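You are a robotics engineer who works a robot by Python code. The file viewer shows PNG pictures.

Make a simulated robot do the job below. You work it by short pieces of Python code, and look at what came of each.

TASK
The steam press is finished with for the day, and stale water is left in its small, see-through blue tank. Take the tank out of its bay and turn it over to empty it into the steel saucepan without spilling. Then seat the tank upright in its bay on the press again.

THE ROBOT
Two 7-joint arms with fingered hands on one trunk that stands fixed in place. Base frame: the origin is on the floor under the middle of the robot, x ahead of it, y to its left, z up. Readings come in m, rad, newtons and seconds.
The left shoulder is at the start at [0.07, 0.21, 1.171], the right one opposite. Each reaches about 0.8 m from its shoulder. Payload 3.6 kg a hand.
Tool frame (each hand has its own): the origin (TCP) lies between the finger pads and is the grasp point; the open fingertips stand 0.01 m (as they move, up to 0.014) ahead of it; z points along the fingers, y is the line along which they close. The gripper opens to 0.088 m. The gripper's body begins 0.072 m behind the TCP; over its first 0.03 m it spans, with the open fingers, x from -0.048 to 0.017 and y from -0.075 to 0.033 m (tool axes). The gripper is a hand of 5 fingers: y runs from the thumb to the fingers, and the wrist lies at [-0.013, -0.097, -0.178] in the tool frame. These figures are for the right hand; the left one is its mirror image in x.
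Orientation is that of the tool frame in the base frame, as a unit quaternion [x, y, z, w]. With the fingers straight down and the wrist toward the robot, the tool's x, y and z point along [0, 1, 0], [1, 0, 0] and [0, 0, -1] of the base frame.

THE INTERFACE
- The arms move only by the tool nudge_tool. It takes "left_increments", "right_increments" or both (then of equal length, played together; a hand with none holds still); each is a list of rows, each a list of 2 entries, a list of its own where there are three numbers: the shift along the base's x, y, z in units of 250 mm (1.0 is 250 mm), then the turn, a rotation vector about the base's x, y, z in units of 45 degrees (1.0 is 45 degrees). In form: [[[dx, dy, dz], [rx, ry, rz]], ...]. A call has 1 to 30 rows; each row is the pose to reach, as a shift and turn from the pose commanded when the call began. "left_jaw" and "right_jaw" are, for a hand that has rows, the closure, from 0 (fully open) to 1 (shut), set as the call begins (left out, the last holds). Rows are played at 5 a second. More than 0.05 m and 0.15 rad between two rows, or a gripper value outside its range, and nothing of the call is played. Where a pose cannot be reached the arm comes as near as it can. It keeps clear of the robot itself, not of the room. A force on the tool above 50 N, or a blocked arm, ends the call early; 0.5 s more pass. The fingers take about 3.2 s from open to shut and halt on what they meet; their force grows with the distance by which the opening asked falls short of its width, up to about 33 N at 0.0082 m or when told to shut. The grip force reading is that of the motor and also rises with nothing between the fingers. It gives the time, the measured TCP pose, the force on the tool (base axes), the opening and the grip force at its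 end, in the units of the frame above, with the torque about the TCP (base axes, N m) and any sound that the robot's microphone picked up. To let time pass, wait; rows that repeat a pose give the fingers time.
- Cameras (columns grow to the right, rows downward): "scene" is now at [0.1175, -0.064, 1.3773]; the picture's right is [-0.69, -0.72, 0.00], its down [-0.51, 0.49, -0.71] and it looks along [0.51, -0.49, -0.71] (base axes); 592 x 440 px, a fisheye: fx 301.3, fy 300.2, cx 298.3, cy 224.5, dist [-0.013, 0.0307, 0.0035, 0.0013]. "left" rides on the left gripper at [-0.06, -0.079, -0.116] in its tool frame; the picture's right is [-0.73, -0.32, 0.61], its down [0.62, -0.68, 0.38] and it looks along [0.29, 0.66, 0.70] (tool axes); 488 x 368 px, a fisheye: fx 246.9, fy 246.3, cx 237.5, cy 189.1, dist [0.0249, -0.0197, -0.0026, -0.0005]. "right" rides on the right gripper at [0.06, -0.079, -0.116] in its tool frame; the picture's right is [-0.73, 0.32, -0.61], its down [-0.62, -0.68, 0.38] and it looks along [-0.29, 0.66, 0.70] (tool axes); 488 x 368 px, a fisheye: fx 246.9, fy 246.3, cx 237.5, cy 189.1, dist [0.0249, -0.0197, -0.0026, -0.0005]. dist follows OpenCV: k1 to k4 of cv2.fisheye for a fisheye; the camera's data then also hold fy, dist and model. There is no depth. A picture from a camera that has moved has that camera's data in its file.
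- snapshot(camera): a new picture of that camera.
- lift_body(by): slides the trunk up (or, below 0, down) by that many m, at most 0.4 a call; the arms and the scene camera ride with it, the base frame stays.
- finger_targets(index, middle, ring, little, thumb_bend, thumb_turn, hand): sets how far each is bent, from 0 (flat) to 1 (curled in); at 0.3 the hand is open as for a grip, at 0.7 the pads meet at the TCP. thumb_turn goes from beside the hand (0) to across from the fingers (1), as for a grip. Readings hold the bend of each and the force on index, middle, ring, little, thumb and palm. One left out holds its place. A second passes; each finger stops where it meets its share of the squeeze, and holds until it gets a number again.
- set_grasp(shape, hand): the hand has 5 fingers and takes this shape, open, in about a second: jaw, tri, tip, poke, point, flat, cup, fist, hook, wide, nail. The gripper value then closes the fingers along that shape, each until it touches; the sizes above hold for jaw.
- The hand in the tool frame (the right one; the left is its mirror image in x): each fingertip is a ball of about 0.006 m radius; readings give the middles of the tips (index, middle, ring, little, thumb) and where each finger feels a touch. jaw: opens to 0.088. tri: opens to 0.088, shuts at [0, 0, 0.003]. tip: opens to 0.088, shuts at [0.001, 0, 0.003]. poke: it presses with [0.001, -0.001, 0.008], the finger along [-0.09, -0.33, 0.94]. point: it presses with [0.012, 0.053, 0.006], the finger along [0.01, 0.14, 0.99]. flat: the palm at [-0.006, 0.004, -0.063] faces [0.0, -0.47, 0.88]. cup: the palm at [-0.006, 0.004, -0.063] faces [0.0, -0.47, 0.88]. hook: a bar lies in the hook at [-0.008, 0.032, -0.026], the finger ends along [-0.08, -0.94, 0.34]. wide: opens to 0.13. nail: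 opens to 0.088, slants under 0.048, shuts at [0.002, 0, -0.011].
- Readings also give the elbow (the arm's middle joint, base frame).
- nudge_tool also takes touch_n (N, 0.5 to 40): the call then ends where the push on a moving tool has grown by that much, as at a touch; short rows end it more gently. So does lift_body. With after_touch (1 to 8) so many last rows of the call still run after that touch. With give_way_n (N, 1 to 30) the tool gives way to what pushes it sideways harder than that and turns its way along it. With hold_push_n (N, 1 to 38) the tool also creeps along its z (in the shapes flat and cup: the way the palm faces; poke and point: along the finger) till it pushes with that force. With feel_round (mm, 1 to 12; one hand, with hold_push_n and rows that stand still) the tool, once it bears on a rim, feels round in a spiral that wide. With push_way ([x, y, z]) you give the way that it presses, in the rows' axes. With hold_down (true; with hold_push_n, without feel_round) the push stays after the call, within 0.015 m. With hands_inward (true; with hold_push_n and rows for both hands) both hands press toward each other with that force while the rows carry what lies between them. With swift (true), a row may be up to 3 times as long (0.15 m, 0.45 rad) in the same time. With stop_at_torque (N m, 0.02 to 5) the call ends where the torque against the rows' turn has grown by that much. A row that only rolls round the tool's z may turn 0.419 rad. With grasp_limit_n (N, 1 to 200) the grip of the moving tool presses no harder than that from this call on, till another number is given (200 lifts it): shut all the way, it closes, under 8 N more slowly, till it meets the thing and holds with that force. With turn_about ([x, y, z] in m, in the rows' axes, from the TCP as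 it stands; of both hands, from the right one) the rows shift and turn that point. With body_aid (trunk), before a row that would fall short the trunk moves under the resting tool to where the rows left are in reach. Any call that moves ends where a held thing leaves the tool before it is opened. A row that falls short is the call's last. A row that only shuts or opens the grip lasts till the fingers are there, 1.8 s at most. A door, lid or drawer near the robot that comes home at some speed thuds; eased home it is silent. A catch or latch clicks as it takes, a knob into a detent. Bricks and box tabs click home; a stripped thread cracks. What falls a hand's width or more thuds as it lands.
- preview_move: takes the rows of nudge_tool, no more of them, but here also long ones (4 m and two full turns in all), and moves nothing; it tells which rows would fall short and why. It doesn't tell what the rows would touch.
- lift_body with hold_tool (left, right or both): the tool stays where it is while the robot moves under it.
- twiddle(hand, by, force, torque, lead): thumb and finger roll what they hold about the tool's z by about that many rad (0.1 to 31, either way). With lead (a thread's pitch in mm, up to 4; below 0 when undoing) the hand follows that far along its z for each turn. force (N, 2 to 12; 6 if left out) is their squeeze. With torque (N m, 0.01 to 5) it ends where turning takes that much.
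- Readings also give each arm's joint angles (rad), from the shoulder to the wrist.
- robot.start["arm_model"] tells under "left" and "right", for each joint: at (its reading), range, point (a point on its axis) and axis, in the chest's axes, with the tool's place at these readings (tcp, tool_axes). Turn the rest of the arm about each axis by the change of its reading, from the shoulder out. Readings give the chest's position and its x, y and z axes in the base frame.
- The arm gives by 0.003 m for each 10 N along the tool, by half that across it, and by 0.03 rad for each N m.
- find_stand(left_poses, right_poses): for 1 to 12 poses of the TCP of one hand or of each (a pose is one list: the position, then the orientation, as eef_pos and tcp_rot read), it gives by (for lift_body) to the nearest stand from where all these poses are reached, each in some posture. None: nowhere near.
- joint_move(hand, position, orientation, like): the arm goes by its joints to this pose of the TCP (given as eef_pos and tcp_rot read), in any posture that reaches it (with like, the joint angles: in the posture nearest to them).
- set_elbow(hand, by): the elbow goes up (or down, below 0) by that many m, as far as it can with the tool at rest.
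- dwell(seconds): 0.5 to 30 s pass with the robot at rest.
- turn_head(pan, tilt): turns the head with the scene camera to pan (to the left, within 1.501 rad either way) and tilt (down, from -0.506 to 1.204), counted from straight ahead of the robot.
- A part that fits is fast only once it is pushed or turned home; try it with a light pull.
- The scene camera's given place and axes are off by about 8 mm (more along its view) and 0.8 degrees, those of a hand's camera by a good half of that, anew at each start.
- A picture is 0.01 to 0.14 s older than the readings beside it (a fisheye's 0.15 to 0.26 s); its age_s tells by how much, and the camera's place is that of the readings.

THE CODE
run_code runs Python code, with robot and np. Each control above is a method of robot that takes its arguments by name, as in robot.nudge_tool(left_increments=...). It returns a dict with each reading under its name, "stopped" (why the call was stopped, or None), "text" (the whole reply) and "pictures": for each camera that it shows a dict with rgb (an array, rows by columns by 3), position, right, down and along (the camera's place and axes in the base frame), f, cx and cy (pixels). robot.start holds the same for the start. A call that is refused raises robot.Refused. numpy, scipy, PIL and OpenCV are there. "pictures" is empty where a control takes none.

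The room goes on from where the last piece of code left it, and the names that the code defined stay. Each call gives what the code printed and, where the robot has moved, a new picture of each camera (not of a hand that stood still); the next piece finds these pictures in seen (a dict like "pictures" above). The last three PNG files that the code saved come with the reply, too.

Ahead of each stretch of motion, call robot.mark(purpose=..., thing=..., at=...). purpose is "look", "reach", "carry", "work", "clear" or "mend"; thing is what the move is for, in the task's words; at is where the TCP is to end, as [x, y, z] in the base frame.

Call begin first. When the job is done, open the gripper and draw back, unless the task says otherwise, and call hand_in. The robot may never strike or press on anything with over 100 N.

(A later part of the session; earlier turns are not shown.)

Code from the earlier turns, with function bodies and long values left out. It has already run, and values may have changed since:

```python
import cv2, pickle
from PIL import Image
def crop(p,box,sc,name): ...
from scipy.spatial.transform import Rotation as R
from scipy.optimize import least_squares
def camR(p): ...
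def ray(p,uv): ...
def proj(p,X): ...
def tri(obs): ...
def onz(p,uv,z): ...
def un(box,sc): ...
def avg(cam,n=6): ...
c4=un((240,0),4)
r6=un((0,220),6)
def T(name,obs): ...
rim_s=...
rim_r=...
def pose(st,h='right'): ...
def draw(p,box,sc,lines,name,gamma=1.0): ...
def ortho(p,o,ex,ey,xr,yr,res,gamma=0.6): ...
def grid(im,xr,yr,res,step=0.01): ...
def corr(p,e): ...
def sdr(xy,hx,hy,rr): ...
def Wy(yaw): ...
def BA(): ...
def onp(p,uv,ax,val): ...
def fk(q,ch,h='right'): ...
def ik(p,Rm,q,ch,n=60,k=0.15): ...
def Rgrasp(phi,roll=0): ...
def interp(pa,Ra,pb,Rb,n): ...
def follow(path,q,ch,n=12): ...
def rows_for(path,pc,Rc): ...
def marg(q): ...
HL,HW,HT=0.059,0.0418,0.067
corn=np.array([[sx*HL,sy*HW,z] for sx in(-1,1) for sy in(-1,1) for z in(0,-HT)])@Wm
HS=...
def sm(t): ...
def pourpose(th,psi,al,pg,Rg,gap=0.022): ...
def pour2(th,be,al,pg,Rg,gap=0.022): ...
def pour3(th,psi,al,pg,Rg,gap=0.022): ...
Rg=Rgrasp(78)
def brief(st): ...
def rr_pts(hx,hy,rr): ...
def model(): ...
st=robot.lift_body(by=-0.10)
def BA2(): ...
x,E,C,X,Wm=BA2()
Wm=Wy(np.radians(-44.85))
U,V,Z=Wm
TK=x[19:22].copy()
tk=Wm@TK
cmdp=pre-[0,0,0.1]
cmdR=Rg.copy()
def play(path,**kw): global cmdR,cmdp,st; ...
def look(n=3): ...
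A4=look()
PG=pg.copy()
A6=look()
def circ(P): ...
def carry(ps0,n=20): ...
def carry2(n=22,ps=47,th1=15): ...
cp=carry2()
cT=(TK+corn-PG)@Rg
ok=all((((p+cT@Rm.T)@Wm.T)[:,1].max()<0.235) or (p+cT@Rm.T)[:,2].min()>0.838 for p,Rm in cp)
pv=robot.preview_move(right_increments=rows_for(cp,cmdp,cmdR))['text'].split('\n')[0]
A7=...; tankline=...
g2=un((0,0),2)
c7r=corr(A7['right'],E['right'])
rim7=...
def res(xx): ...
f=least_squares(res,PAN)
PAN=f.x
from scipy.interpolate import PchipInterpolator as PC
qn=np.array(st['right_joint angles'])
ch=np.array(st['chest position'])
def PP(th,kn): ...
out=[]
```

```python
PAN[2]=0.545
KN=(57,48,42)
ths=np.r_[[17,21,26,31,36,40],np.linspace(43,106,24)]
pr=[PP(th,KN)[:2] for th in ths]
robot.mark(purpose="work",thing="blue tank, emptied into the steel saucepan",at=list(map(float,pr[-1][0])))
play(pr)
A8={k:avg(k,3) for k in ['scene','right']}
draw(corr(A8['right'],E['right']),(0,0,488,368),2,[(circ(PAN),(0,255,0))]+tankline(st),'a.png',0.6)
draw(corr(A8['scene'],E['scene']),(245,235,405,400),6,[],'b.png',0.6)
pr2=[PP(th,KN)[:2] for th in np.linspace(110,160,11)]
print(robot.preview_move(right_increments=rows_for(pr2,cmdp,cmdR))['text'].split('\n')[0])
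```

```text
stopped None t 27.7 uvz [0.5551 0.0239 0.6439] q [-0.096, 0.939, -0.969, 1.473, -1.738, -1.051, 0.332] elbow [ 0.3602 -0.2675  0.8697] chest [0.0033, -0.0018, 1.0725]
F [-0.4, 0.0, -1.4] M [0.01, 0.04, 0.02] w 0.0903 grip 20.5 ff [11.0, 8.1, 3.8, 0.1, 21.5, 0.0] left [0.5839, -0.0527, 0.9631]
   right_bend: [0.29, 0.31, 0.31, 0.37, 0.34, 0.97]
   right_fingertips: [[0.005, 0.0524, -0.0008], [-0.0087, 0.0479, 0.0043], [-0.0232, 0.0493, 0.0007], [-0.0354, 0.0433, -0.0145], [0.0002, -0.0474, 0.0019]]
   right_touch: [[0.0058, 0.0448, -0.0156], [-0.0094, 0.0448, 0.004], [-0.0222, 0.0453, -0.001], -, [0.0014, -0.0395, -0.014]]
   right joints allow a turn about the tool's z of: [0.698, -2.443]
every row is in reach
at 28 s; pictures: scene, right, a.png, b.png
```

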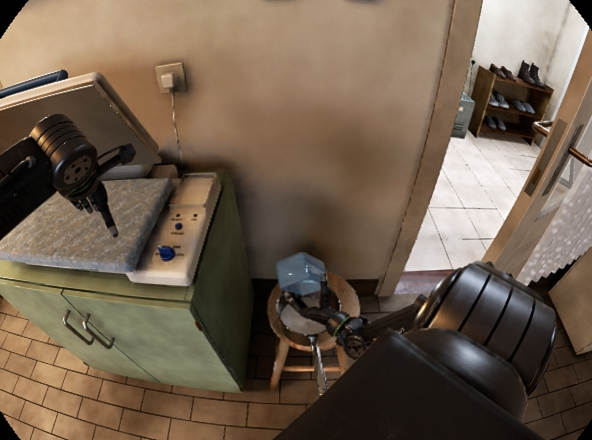

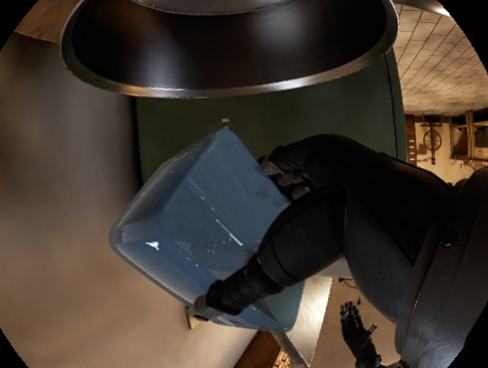

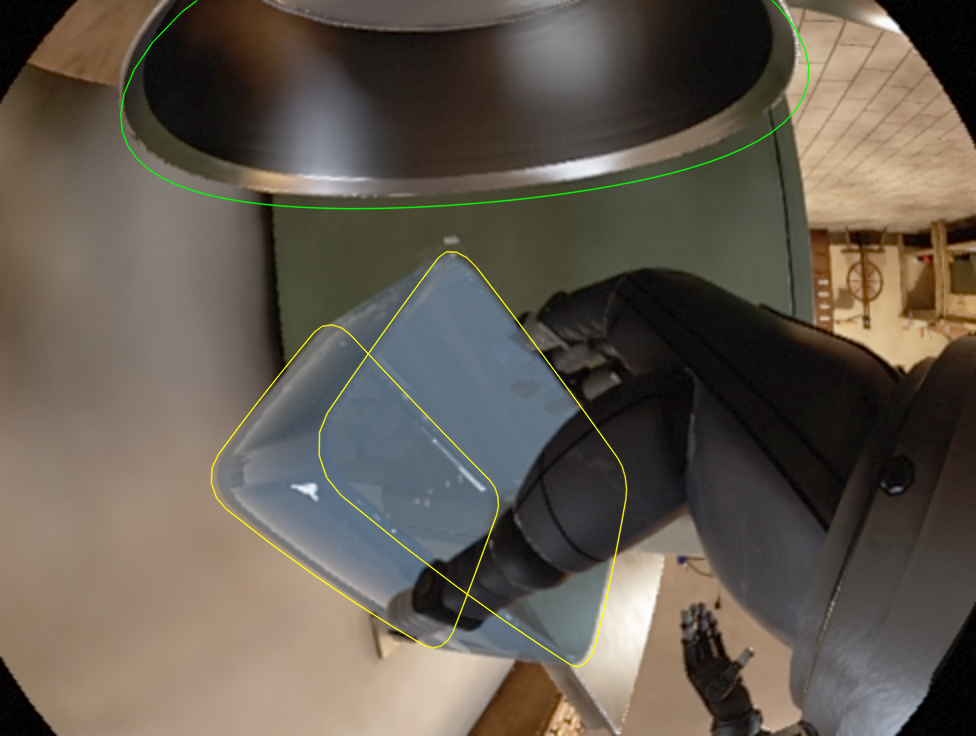

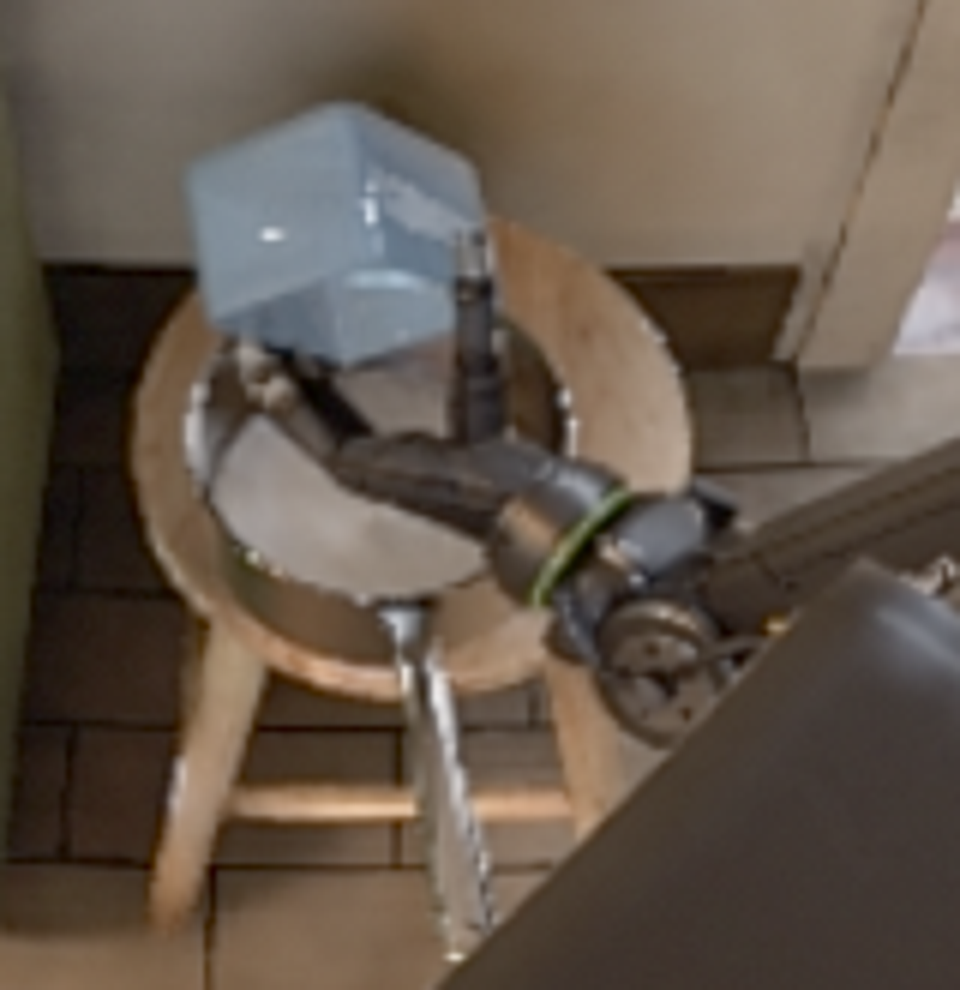

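```python
pr2=[PP(th,KN)[:2] for th in [108,111,115,120,125,130,135,140,145,150,154,158,160]]
robot.mark(purpose="work",thing="blue tank, turned over above the steel saucepan",at=list(map(float,pr2[-1][0])))
play(pr2)
st=robot.dwell(seconds=1.5);brief(st)
A9={k:avg(k,3) for k in ['scene','right']}
draw(corr(A9['right'],E['right']),(0,0,488,368),2,tankline(st),'a.png',0.6)
draw(corr(A9['scene'],E['scene']),(245,205,405,400),5,[],'b.png',0.6)
```

```text
stopped None t 31.5 uvz [0.5185 0.0158 0.7782] q [-0.25, 0.7, -0.431, 1.349, -2.508, -1.412, 0.117] elbow [ 0.3075 -0.2585  0.8286] chest [0.0032, -0.0017, 1.0721]
F [0.0, 0.5, -0.4] M [-0.05, -0.01, 0.01] w 0.0842 grip 20.3 ff [11.1, 8.5, 3.9, 0.0, 22.8, 0.1] left [0.5839, -0.0526, 0.9632]
   right_bend: [0.28, 0.31, 0.31, 0.37, 0.34, 0.98]
   right_fingertips: [[0.005, 0.0524, -0.0008], [-0.0095, 0.047, 0.004], [-0.0232, 0.0493, 0.0007], [-0.0354, 0.0433, -0.0145], [-0.0008, -0.0484, 0.0016]]
   right_touch: [[0.0063, 0.0443, -0.0148], [-0.0096, 0.044, 0.0041], [-0.0228, 0.0448, -0.0025], -, [0.0011, -0.0403, -0.0147]]
   right joints allow a turn about the tool's z of: [0.175, -1.571]
stopped None t 33.0 uvz [0.519  0.0158 0.7784] q [-0.248, 0.702, -0.431, 1.349, -2.508, -1.41, 0.119] elbow [ 0.3075 -0.2585  0.8286] chest [0.0032, -0.0017, 1.0721]
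F [0.9, -0.4, -1.5] M [-0.01, 0.03, -0.01] w 0.0842 grip 19.4 ff [11.1, 8.6, 3.9, 0.0, 22.7, 0.0] left [0.5839, -0.0527, 0.9632]
   right_mean force: [0.25, -0.02, -0.67]
   right_bend: [0.28, 0.31, 0.31, 0.37, 0.34, 0.98]
   right_fingertips: [[0.005, 0.0524, -0.0008], [-0.0095, 0.047, 0.004], [-0.0232, 0.0493, 0.0007], [-0.0354, 0.0433, -0.0145], [-0.0008, -0.0484, 0.0016]]
   right_touch: [[0.0062, 0.0441, -0.0152], [-0.0095, 0.045, 0.0045], [-0.0231, 0.0445, -0.0016], -, [0.0006, -0.0397, -0.0134]]
at 33 s; pictures: scene, right, a.png, b.png
```

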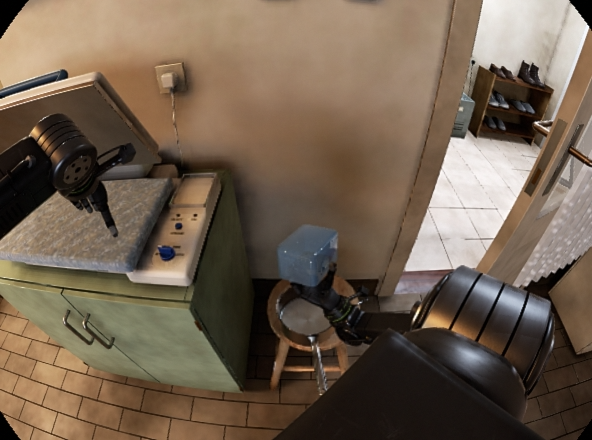

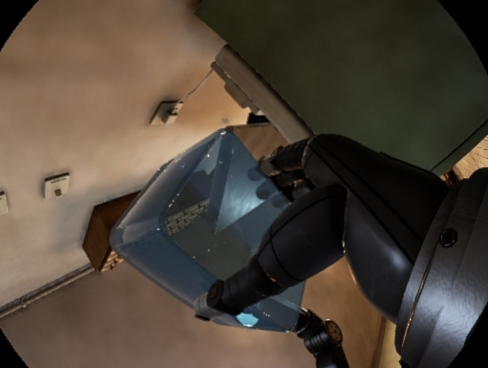

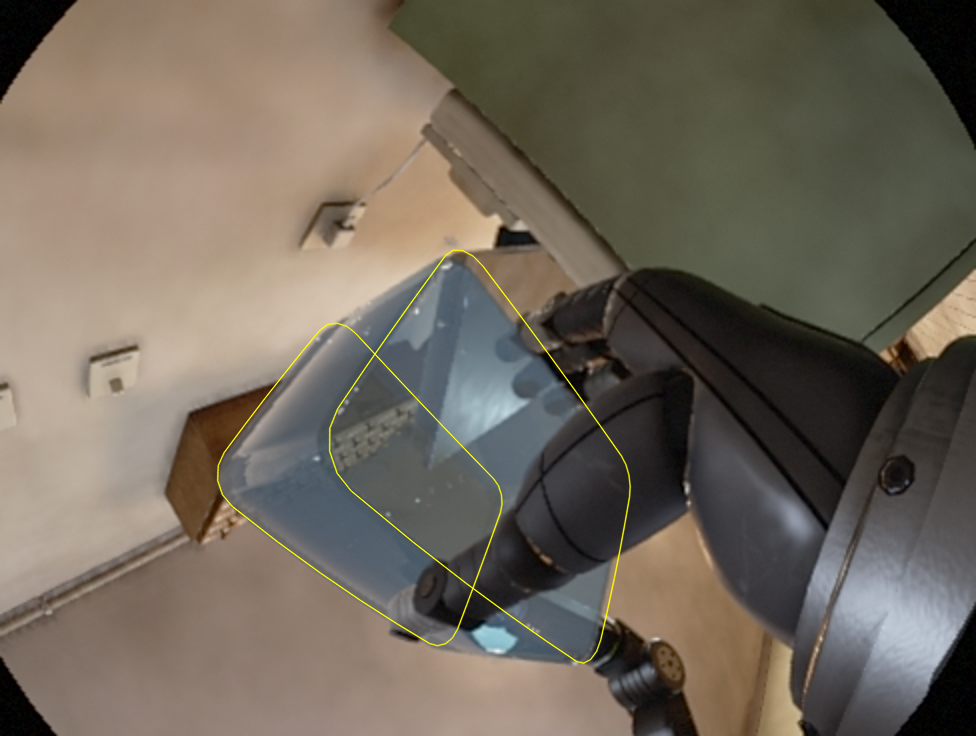

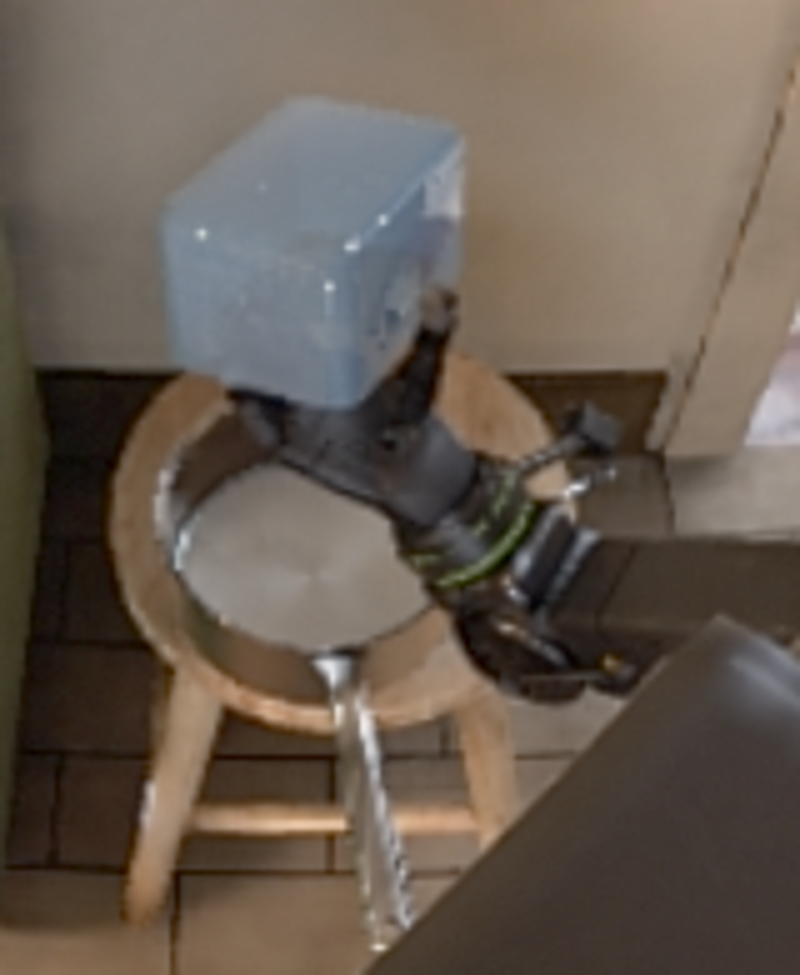

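```python
ims=[]
for A in(A6,A7,A8,A9,{'right':avg('right',4)}):
    im=np.clip(255*(A['right']['rgb']/255.)**0.7,0,255).astype(np.uint8)[95:160,205:250];ims.append(cv2.resize(im,None,fx=6,fy=6,interpolation=cv2.INTER_CUBIC))
Image.fromarray(np.hstack(ims)).save('a.png')
```

```text
at 33 s; pictures: a.png
```

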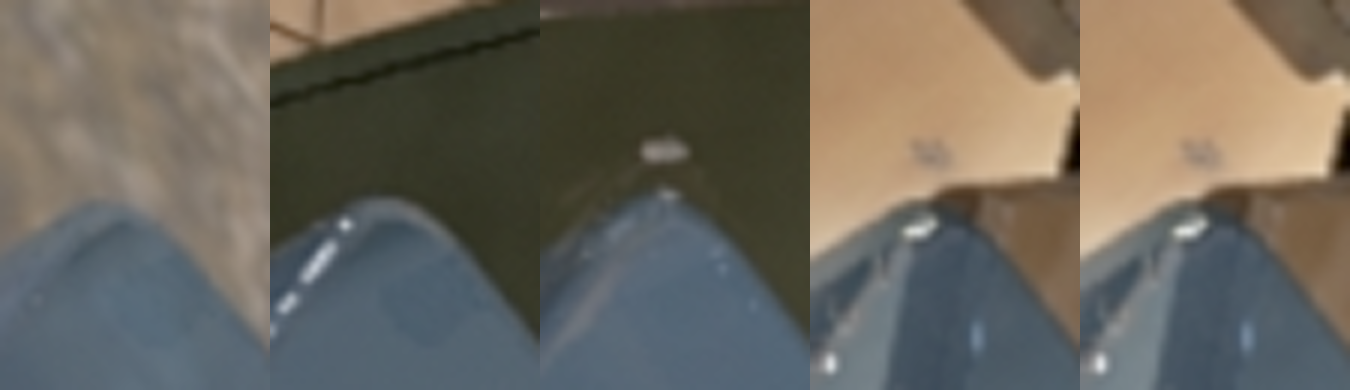

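```python
qn=np.array(st['right_joint angles']);ch=np.array(st['chest position'])
qs,_=ik(cmdp,cmdR,qn,ch,10,k=0)
pe=PG-V*0.008+Z*0.033
qe,_=ik(pe,Rg,np.array([1.443,0.579,-1.208,0.775,-1.602,1.066,2.389]),ch,10,k=0)
from scipy.spatial.transform import Slerp
def back(n=28):
    a0=Wm@cmdp;a3=Wm@pe;a1=np.array([0.58,0.02,0.83]);a2=np.array([0.70,0.08,0.925])
    out=[]
    for t in np.linspace(0,1,n+1)[1:]:
        s_=sm(t);p=(1-s_)**3*a0+3*(1-s_)**2*s_*a1+3*(1-s_)*s_**2*a2+s_**3*a3
        tt=min(1,t/0.86);e_=0.13
        w=(tt*tt/(2*e_) if tt<e_ else (1-e_)-(1-tt)**2/(2*e_) if tt>1-e_ else tt-e_/2)/(1-e_)
        rv=R.from_matrix(Rg@cmdR.T).as_rotvec()
        out.append((Wm.T@p,R.from_rotvec(Z*np.radians(YB)*np.sin(np.pi*w)).as_matrix()@R.from_rotvec(rv*w).as_matrix()@cmdR))
    return out
print(Wm@R.from_matrix(Rg@cmdR.T).as_rotvec())
for YB in(-20,-10,0,10,20,30):
    bp=back(30);q=qs.copy();Q=[q];ee=0
    for p,Rm in bp:
        q,e=ik(p,Rm,q,ch,8,k=0);Q.append(q);ee=max(e,ee)
    Q=np.array(Q)
    stp=max(R.from_matrix(bp[i+1][1]@bp[i][1].T).magnitude() for i in range(len(bp)-1))
    print(YB,round(stp,3),np.abs(np.diff(Q,axis=0)).max().round(2),round(ee,3),Q[10].round(2),Q[16].round(2),Q[-1].round(2),robot.preview_move(right_increments=rows_for(bp,cmdp,cmdR))['text'].split('\n')[0][:150])
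```

```text
[ 0.6799  2.7268 -0.1776]
-20 0.136 0.25 0.09 [-0.36  0.28 -0.05  2.09 -1.36 -0.77 -0.58] [ 0.21  0.21  0.09  2.14 -0.3  -1.33 -1.12] [ 1.23  0.36 -0.35  0.72  0.84 -1.32 -0.9 ] right hand would fall short: row 19, 20, 21, 22, 23, 24, 25, 26, 27, 28, 29, 30 (row 19: the arm would meet the robot's body; short by 0.017 m and 0.1
-10 0.129 0.29 0.024 [-0.44  0.44 -0.06  2.13 -1.32 -0.71 -0.45] [ 0.13  0.54  0.01  2.18 -0.03 -1.29 -0.93] [ 1.24  0.38 -0.41  0.72  0.89 -1.31 -0.88] every row is in reach
0 0.125 0.33 0.005 [-0.52  0.63 -0.06  2.14 -1.35 -0.66 -0.24] [ 0.06  0.93 -0.1   2.2   0.18 -1.1  -0.67] [ 1.24  0.38 -0.42  0.72  0.89 -1.3  -0.88] every row is in reach
10 0.129 0.32 0.0 [-0.59  0.84 -0.07  2.12 -1.46 -0.66  0.04] [ 0.04  1.31 -0.26  2.19  0.24 -0.82 -0.38] [ 1.27  0.43 -0.57  0.72  1.03 -1.26 -0.85] every row is in reach
20 0.136 0.56 0.099 [-0.66  1.07 -0.1   2.09 -1.6  -0.73  0.35] [-0.87  1.61  0.5   2.15  0.1  -0.53 -0.06] [-1.15  2.57  0.66  0.79  2.78 -0.7  -1.05] every row is in reach
30 0.147 0.6 0.099 [-0.7   1.29 -0.18  2.02 -1.73 -0.85  0.63] [-1.15  1.54  0.81  2.09  0.35 -0.3  -0.41] [-1.15  2.57  0.66  0.79  2.77 -0.7  -1.05] every row is in reach
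at 33 s; pictures: scene
```

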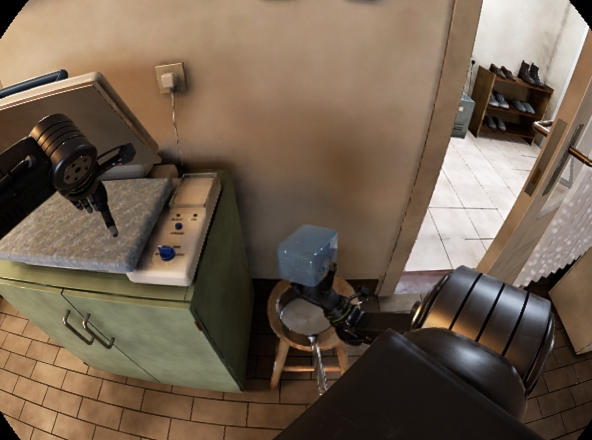

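```python
YB=7;bp=back(30);q=qs.copy();ok=True
for i,(p,Rm) in enumerate(bp):
    q,e=ik(p,Rm,q,ch,8,k=0);P=fk(q,ch)[2]
    cc=(p+cT@Rm.T)@Wm.T;hs=(p+HS[:,:3]@Rm.T)@Wm.T
    ok&=bool((cc[:,1].max()<0.235 or cc[:,2].min()>0.836) and (hs[:,2]-HS[:,3]).min()>0.56)
    if i%2: print(i,(Wm@p).round(3),'tilt %.0f'%np.degrees(np.arccos(np.clip((Rm@Rg.T)[2,2],-1,1))),'vmax %.3f zmin %.3f'%(cc[:,1].max(),cc[:,2].min()),'wrist',hs[13].round(2),'elbow',(Wm@P[3]).round(2))
pv=robot.preview_move(right_increments=rows_for(bp,cmdp,cmdR))['text'].split('\n')[0];print(ok,pv)
if ok and pv.startswith('every'):
    robot.mark(purpose="carry",thing="blue tank, back to its bay",at=list(map(float,pe)))
    play(bp)
    A10=look()
```

```text
1 [0.52  0.015 0.781] tilt 156 vmax 0.084 zmin 0.736 wrist [ 0.43 -0.09  0.63] elbow [ 0.3  -0.26  0.83]
3 [0.527 0.016 0.787] tilt 144 vmax 0.082 zmin 0.732 wrist [ 0.41 -0.08  0.66] elbow [ 0.29 -0.28  0.84]
5 [0.539 0.018 0.796] tilt 130 vmax 0.083 zmin 0.732 wrist [ 0.39 -0.07  0.69] elbow [ 0.29 -0.3   0.85]
7 [0.555 0.023 0.809] tilt 116 vmax 0.087 zmin 0.741 wrist [ 0.39 -0.07  0.74] elbow [ 0.28 -0.31  0.87]
9 [0.575 0.032 0.825] tilt 101 vmax 0.094 zmin 0.756 wrist [ 0.39 -0.06  0.8 ] elbow [ 0.28 -0.32  0.87]
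11 [0.598 0.046 0.842] tilt 87 vmax 0.106 zmin 0.773 wrist [ 0.42 -0.04  0.86] elbow [ 0.32 -0.32  0.89]
13 [0.622 0.065 0.859] tilt 73 vmax 0.125 zmin 0.781 wrist [ 0.45 -0.02  0.92] elbow [ 0.38 -0.31  0.93]
15 [0.646 0.092 0.875] tilt 58 vmax 0.149 zmin 0.793 wrist [0.49 0.01 0.97] elbow [ 0.42 -0.28  0.96]
17 [0.667 0.124 0.887] tilt 44 vmax 0.179 zmin 0.806 wrist [0.53 0.04 1.02] elbow [ 0.45 -0.23  0.95]
19 [0.685 0.162 0.895] tilt 30 vmax 0.213 zmin 0.820 wrist [0.58 0.08 1.05] elbow [ 0.47 -0.17  0.94]
21 [0.698 0.202 0.899] tilt 15 vmax 0.250 zmin 0.834 wrist [0.63 0.11 1.07] elbow [ 0.48 -0.11  0.95]
23 [0.706 0.241 0.899] tilt 3 vmax 0.285 zmin 0.846 wrist [0.67 0.15 1.08] elbow [ 0.48 -0.05  0.97]
25 [0.711 0.274 0.897] tilt 0 vmax 0.318 zmin 0.848 wrist [0.69 0.18 1.07] elbow [ 0.48 -0.01  0.99]
27 [0.713 0.298 0.894] tilt 0 vmax 0.341 zmin 0.845 wrist [0.69 0.2  1.07] elbow [0.48 0.01 1.  ]
29 [0.714 0.306 0.893] tilt 0 vmax 0.349 zmin 0.844 wrist [0.69 0.21 1.07] elbow [0.47 0.02 1.01]
False every row is in reach
at 33 s; pictures: scene
```

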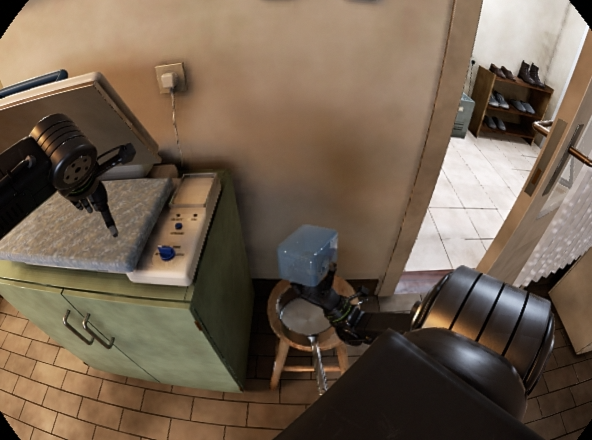

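```python
bp=[(p+Z*0.015*float(PC([0,20,29],[0,1,0])(i))*(1 if i<24 else sm((29-i)/6)),Rm) for i,(p,Rm) in enumerate(back(30))]
ok=all((((p+cT@Rm.T)@Wm.T)[:,1].max()<0.235) or (p+cT@Rm.T)[:,2].min()>0.836 for p,Rm in bp)
print([round(p[2],4) for p,_ in bp[18:]])
pv=robot.preview_move(right_increments=rows_for(bp,cmdp,cmdR))['text'].split('\n')[0];print(ok,pv)
if ok and pv.startswith('every'):
    robot.mark(purpose="carry",thing="blue tank, back to its bay",at=list(map(float,pe)))
    play(bp)
    A10=look()
    draw(A10['right'],(90,110,330,350),4,[],'a.png',0.6)
    draw(A10['left'],(330,0,446,125),8,[],'b.png',0.6)
```

```text
[np.float64(0.9067), np.float64(0.9103), np.float64(0.9127), np.float64(0.9138), np.float64(0.9134), np.float64(0.9118), np.float64(0.9084), np.float64(0.9036), np.float64(0.8989), np.float64(0.8954), np.float64(0.8935), np.float64(0.893)]
True every row is in reach
stopped None t 40.2 uvz [0.7139 0.3064 0.8933] q [1.312, 0.503, -0.801, 0.763, 1.216, -1.199, -0.789] elbow [0.4853 0.0011 1.0208] chest [0.0055, -0.0015, 1.0714]
F [-0.5, -0.2, -0.1] M [0.01, 0.01, 0.0] w 0.0842 grip 20.0 ff [10.3, 8.1, 3.9, 0.1, 21.2, 0.1] left [0.584, -0.0528, 0.9631]
   right_bend: [0.29, 0.32, 0.32, 0.37, 0.34, 0.98]
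   right_fingertips: [[0.0052, 0.0528, 0.0003], [-0.0093, 0.0477, 0.0041], [-0.0235, 0.0475, 0.0012], [-0.0354, 0.0433, -0.0145], [-0.0008, -0.0484, 0.0016]]
   right_touch: [[0.0056, 0.0453, -0.0147], [-0.0092, 0.0451, 0.0037], [-0.023, 0.0438, -0.0004], -, [0.0013, -0.0398, -0.0139]]
   right joints allow a turn about the tool's z of: [1.396, -0.175]
at 40 s; pictures: scene, right, c.png, a.png, b.png
```

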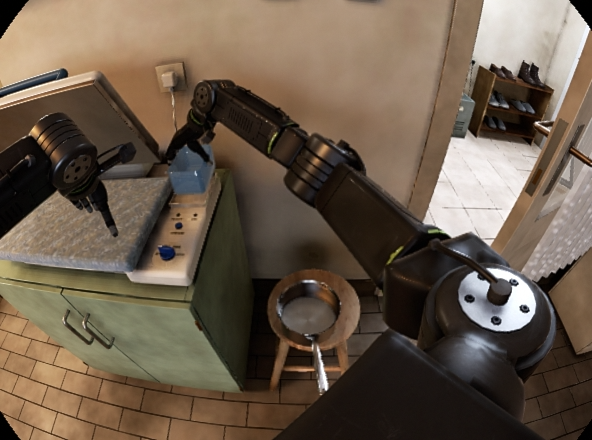

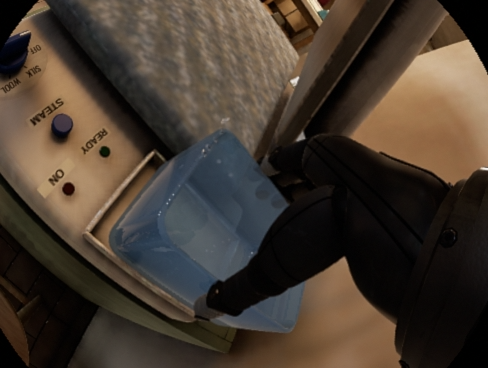

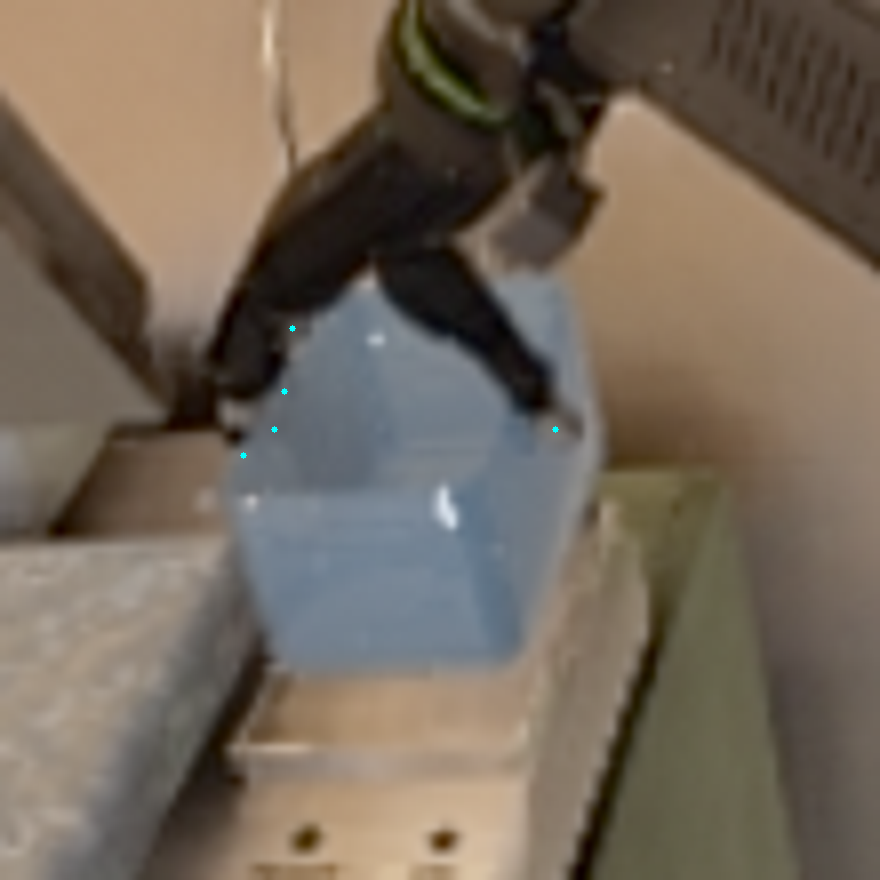

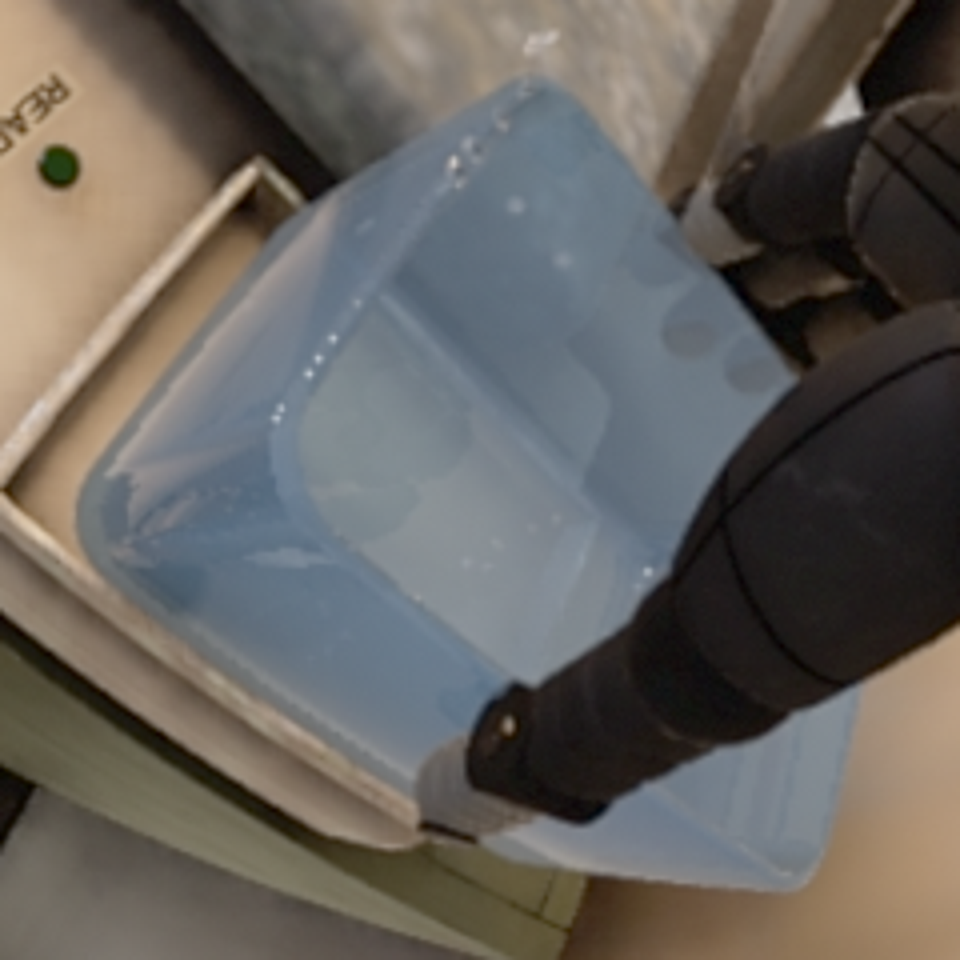

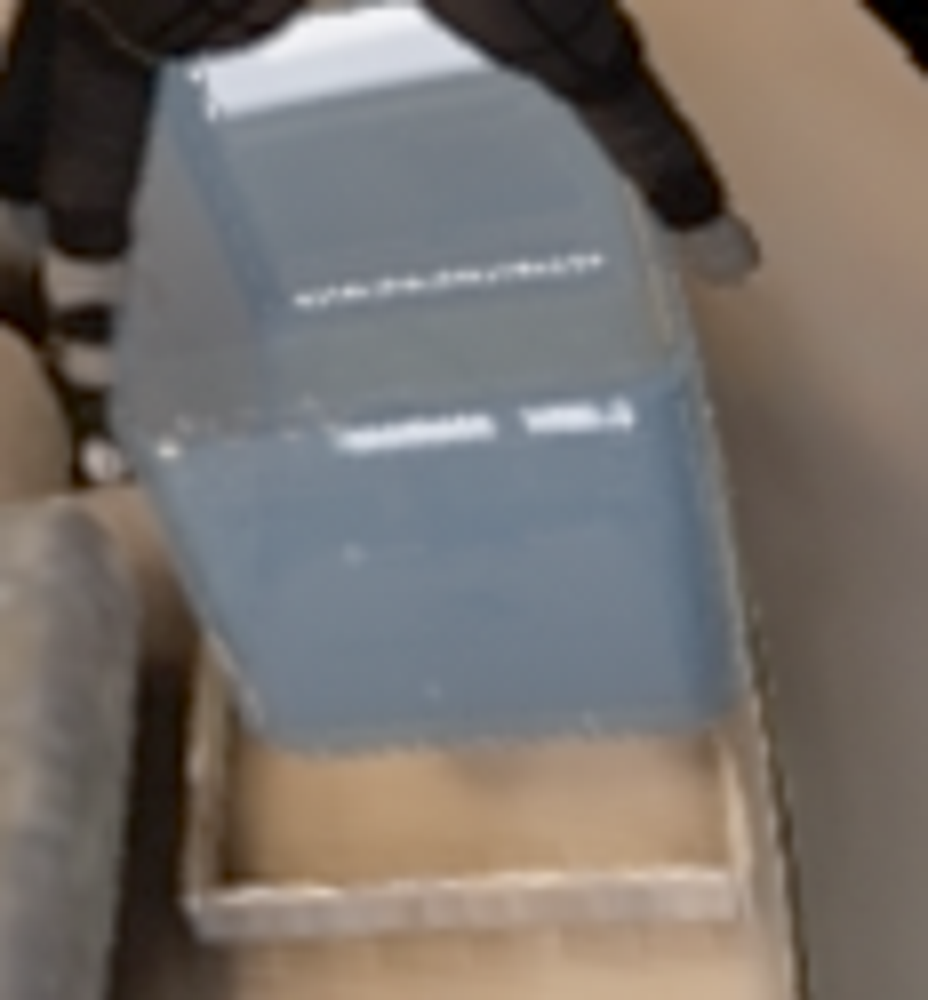

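```python
from scipy.spatial import ConvexHull
h4=un((90,110),4);k8=un((330,0),8);h3=un((80,110),3);k7=un((306,0),7)
ring=rr_pts(x[22]-0.0004,x[23]-0.0004,0.011)[::3];ringb=rr_pts(x[22]-0.001,x[23]-0.001,0.011)[::3]
def fit_tank(cams,sil,mid,c0):
    def res(y):
        Q=R.from_rotvec(y[3:6]).as_matrix();e=[]
        M=(np.vstack([ring,ringb-[0,0,y[6]]])@Q.T+y[:3])@Wm
        for cam,ss,mm in zip(cams,sil,mid):
            eq=ConvexHull(proj(cam,M)).equations
            e+=[(eq[:,:2]@q+eq[:,2]).max() for q in ss]
            for q in mm:
                o,d=ray(cam,q);o=Q.T@(Wm@o-y[:3]);d=Q.T@Wm@d;t=-o[2]/d[2]
                e.append((sdr((o+d*t)[:2],x[22],x[23],0.011)+0.0012)/t*cam['f']*0.7)
        return e+[(y[6]-0.066)/0.001]
    f=least_squares(res,np.r_[c0,0,0,0,0.066],x_scale=0.01);y=f.x
    print('top',y[:3],'rot deg',np.degrees(y[3:6]),'h',y[6].round(4),'bottom',y[:3]+R.from_rotvec(y[3:6]).apply([0,0,-y[6]]),'rms',np.std(f.fun).round(2));return y
def loc(p,e0,obs):
    f=least_squares(lambda e:np.r_[np.concatenate([(proj(corr(p,e0+e),X[n])[0]-q)/0.5 for n,q in obs.items()]),e/[.0015,.0015,.0015,.003,.003,.003]],np.zeros(6),x_scale=0.01);print('cam',f.x);return corr(p,e0+f.x)
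cr=loc(A10['right'],E['right'],dict(ready=h4(58,166),on=np.array([68.3,188]),bayFL=h4(257,160),bayFR=np.array([84.5,231.5])))
cl=loc(A10['left'],E['left'],dict(ready=k7(500,940),on=k7(738,935),bayFL=k8(192,902),bayFR=k8(738,872)))
silr=[h4(*q) for q in[(600,130),(650,190),(720,275),(780,358),(855,730),(835,815),(800,890),(720,888),(620,877),(500,860),(380,765),(280,692),(170,612),(79,520),(130,420),(200,325),(265,243),(360,174),(450,118),(530,75)]]
midr=[h4(*q) for q in[(357,302),(332,338),(319,357),(308,374),(460,180),(418,598),(480,652)]]
sill=[k8(*q) for q in[(150,100),(130,230),(111,390),(160,505),(205,615),(255,715),(330,754),(450,748),(600,735),(690,727),(740,650),(718,480),(700,360)]]
midl=[k8(*q) for q in[(370,436),(450,428),(560,419),(610,414)]]
y=fit_tank([cr,cl],[silr,sill],[midr,midl],tk+[0,-0.008,0.033])
fit_tank([cr],[silr],[midr],tk+[0,-0.008,0.033]);
bay=Wm@(X['bayFL']+X['bayBR'])/2;print('bay',bay,'cmd',Wm@cmdp,'grasp',Wm@PG)
Q=R.from_rotvec(y[3:6]).as_matrix();LL=[((m@Q.T+y[:3])@Wm,(255,255,0)) for m in(ring,ringb-[0,0,y[6]])]+model()[1:]
draw(cr,(70,110,330,350),4,LL,'a.png',0.6);draw(cl,(330,0,446,125),8,LL,'b.png',0.6)
```

```text
cam [ 0.0012 -0.0007 -0.003   0.002  -0.0008 -0.0003]
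cam [-0.0006  0.0005 -0.0003 -0.0007 -0.0004 -0.0001]
top [0.7193 0.306  0.9103] rot deg [-0.5167 -1.2118 -1.2135] h 0.0644 bottom [0.7206 0.3054 0.8459] rms 1.53
top [0.7195 0.3066 0.9107] rot deg [-0.9289 -0.5925 -1.5457] h 0.0644 bottom [0.7202 0.3056 0.8463] rms 1.11
bay [0.7163 0.3156 0.8215] cmd [0.714  0.3061 0.893 ] grasp [0.714  0.3141 0.86  ]
at 40 s; pictures: a.png, b.png
```

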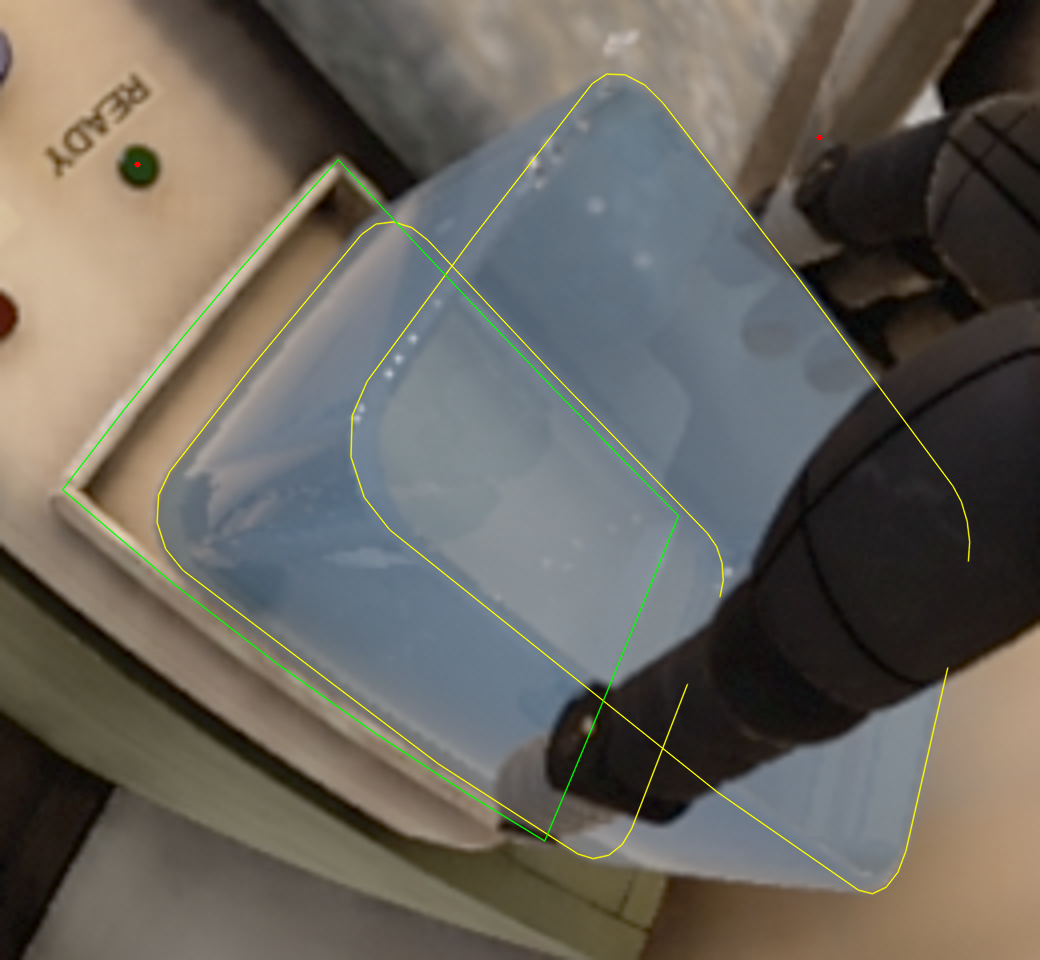

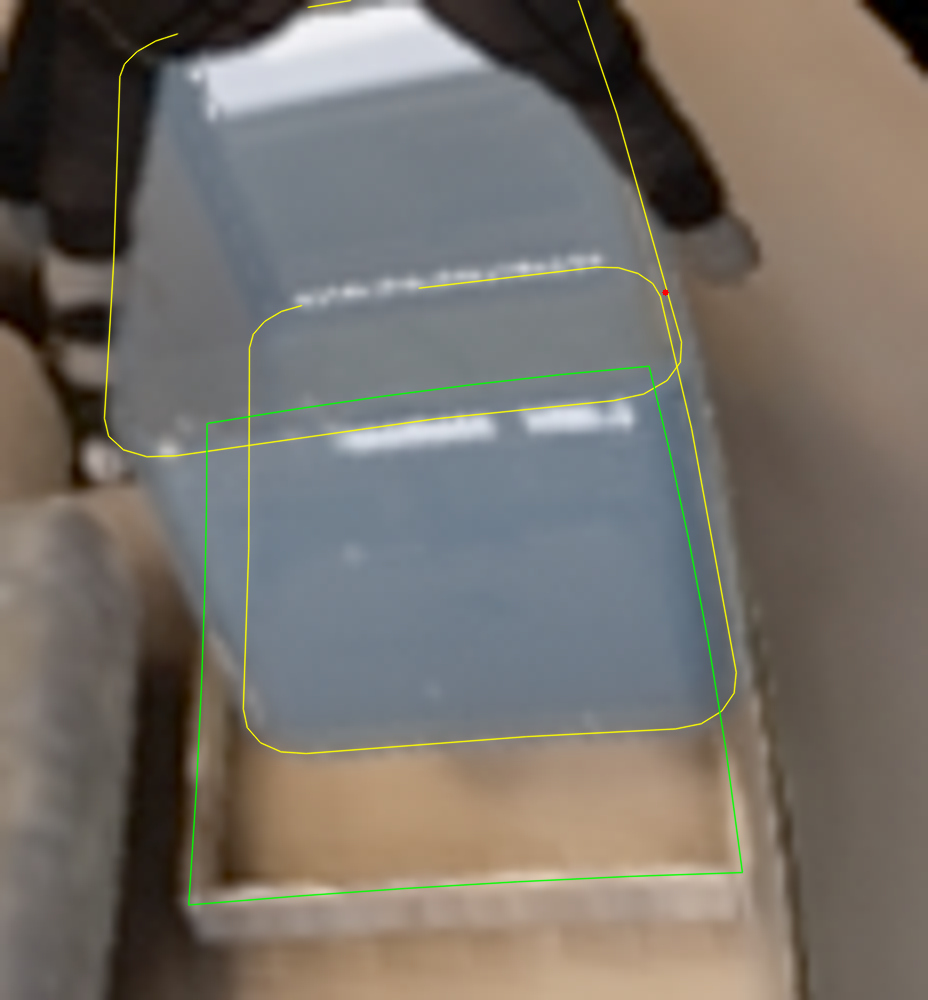

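```python
def withpts(p,pp,name,box=(90,110,330,350),sc=4):
    im=np.clip(255*(np.asarray(p['rgb'])/255.)**0.6,0,255).astype(np.uint8)
    im=Image.fromarray(im).crop(box); im=np.array(im.resize((im.width*sc,im.height*sc),Image.BICUBIC))
    for q in pp: cv2.circle(im,tuple(int(round(v)) for v in (q+0.5-np.array(box[:2]))*sc),2,(255,0,0),-1)
    Image.fromarray(im).save(name)
withpts(A4['right'],silr+midr,'a.png');withpts(A10['right'],silr+midr,'b.png');withpts(A4['left'],[],'c.png',(330,0,446,125),8)
```

```text
at 40 s; pictures: a.png, b.png, c.png
```

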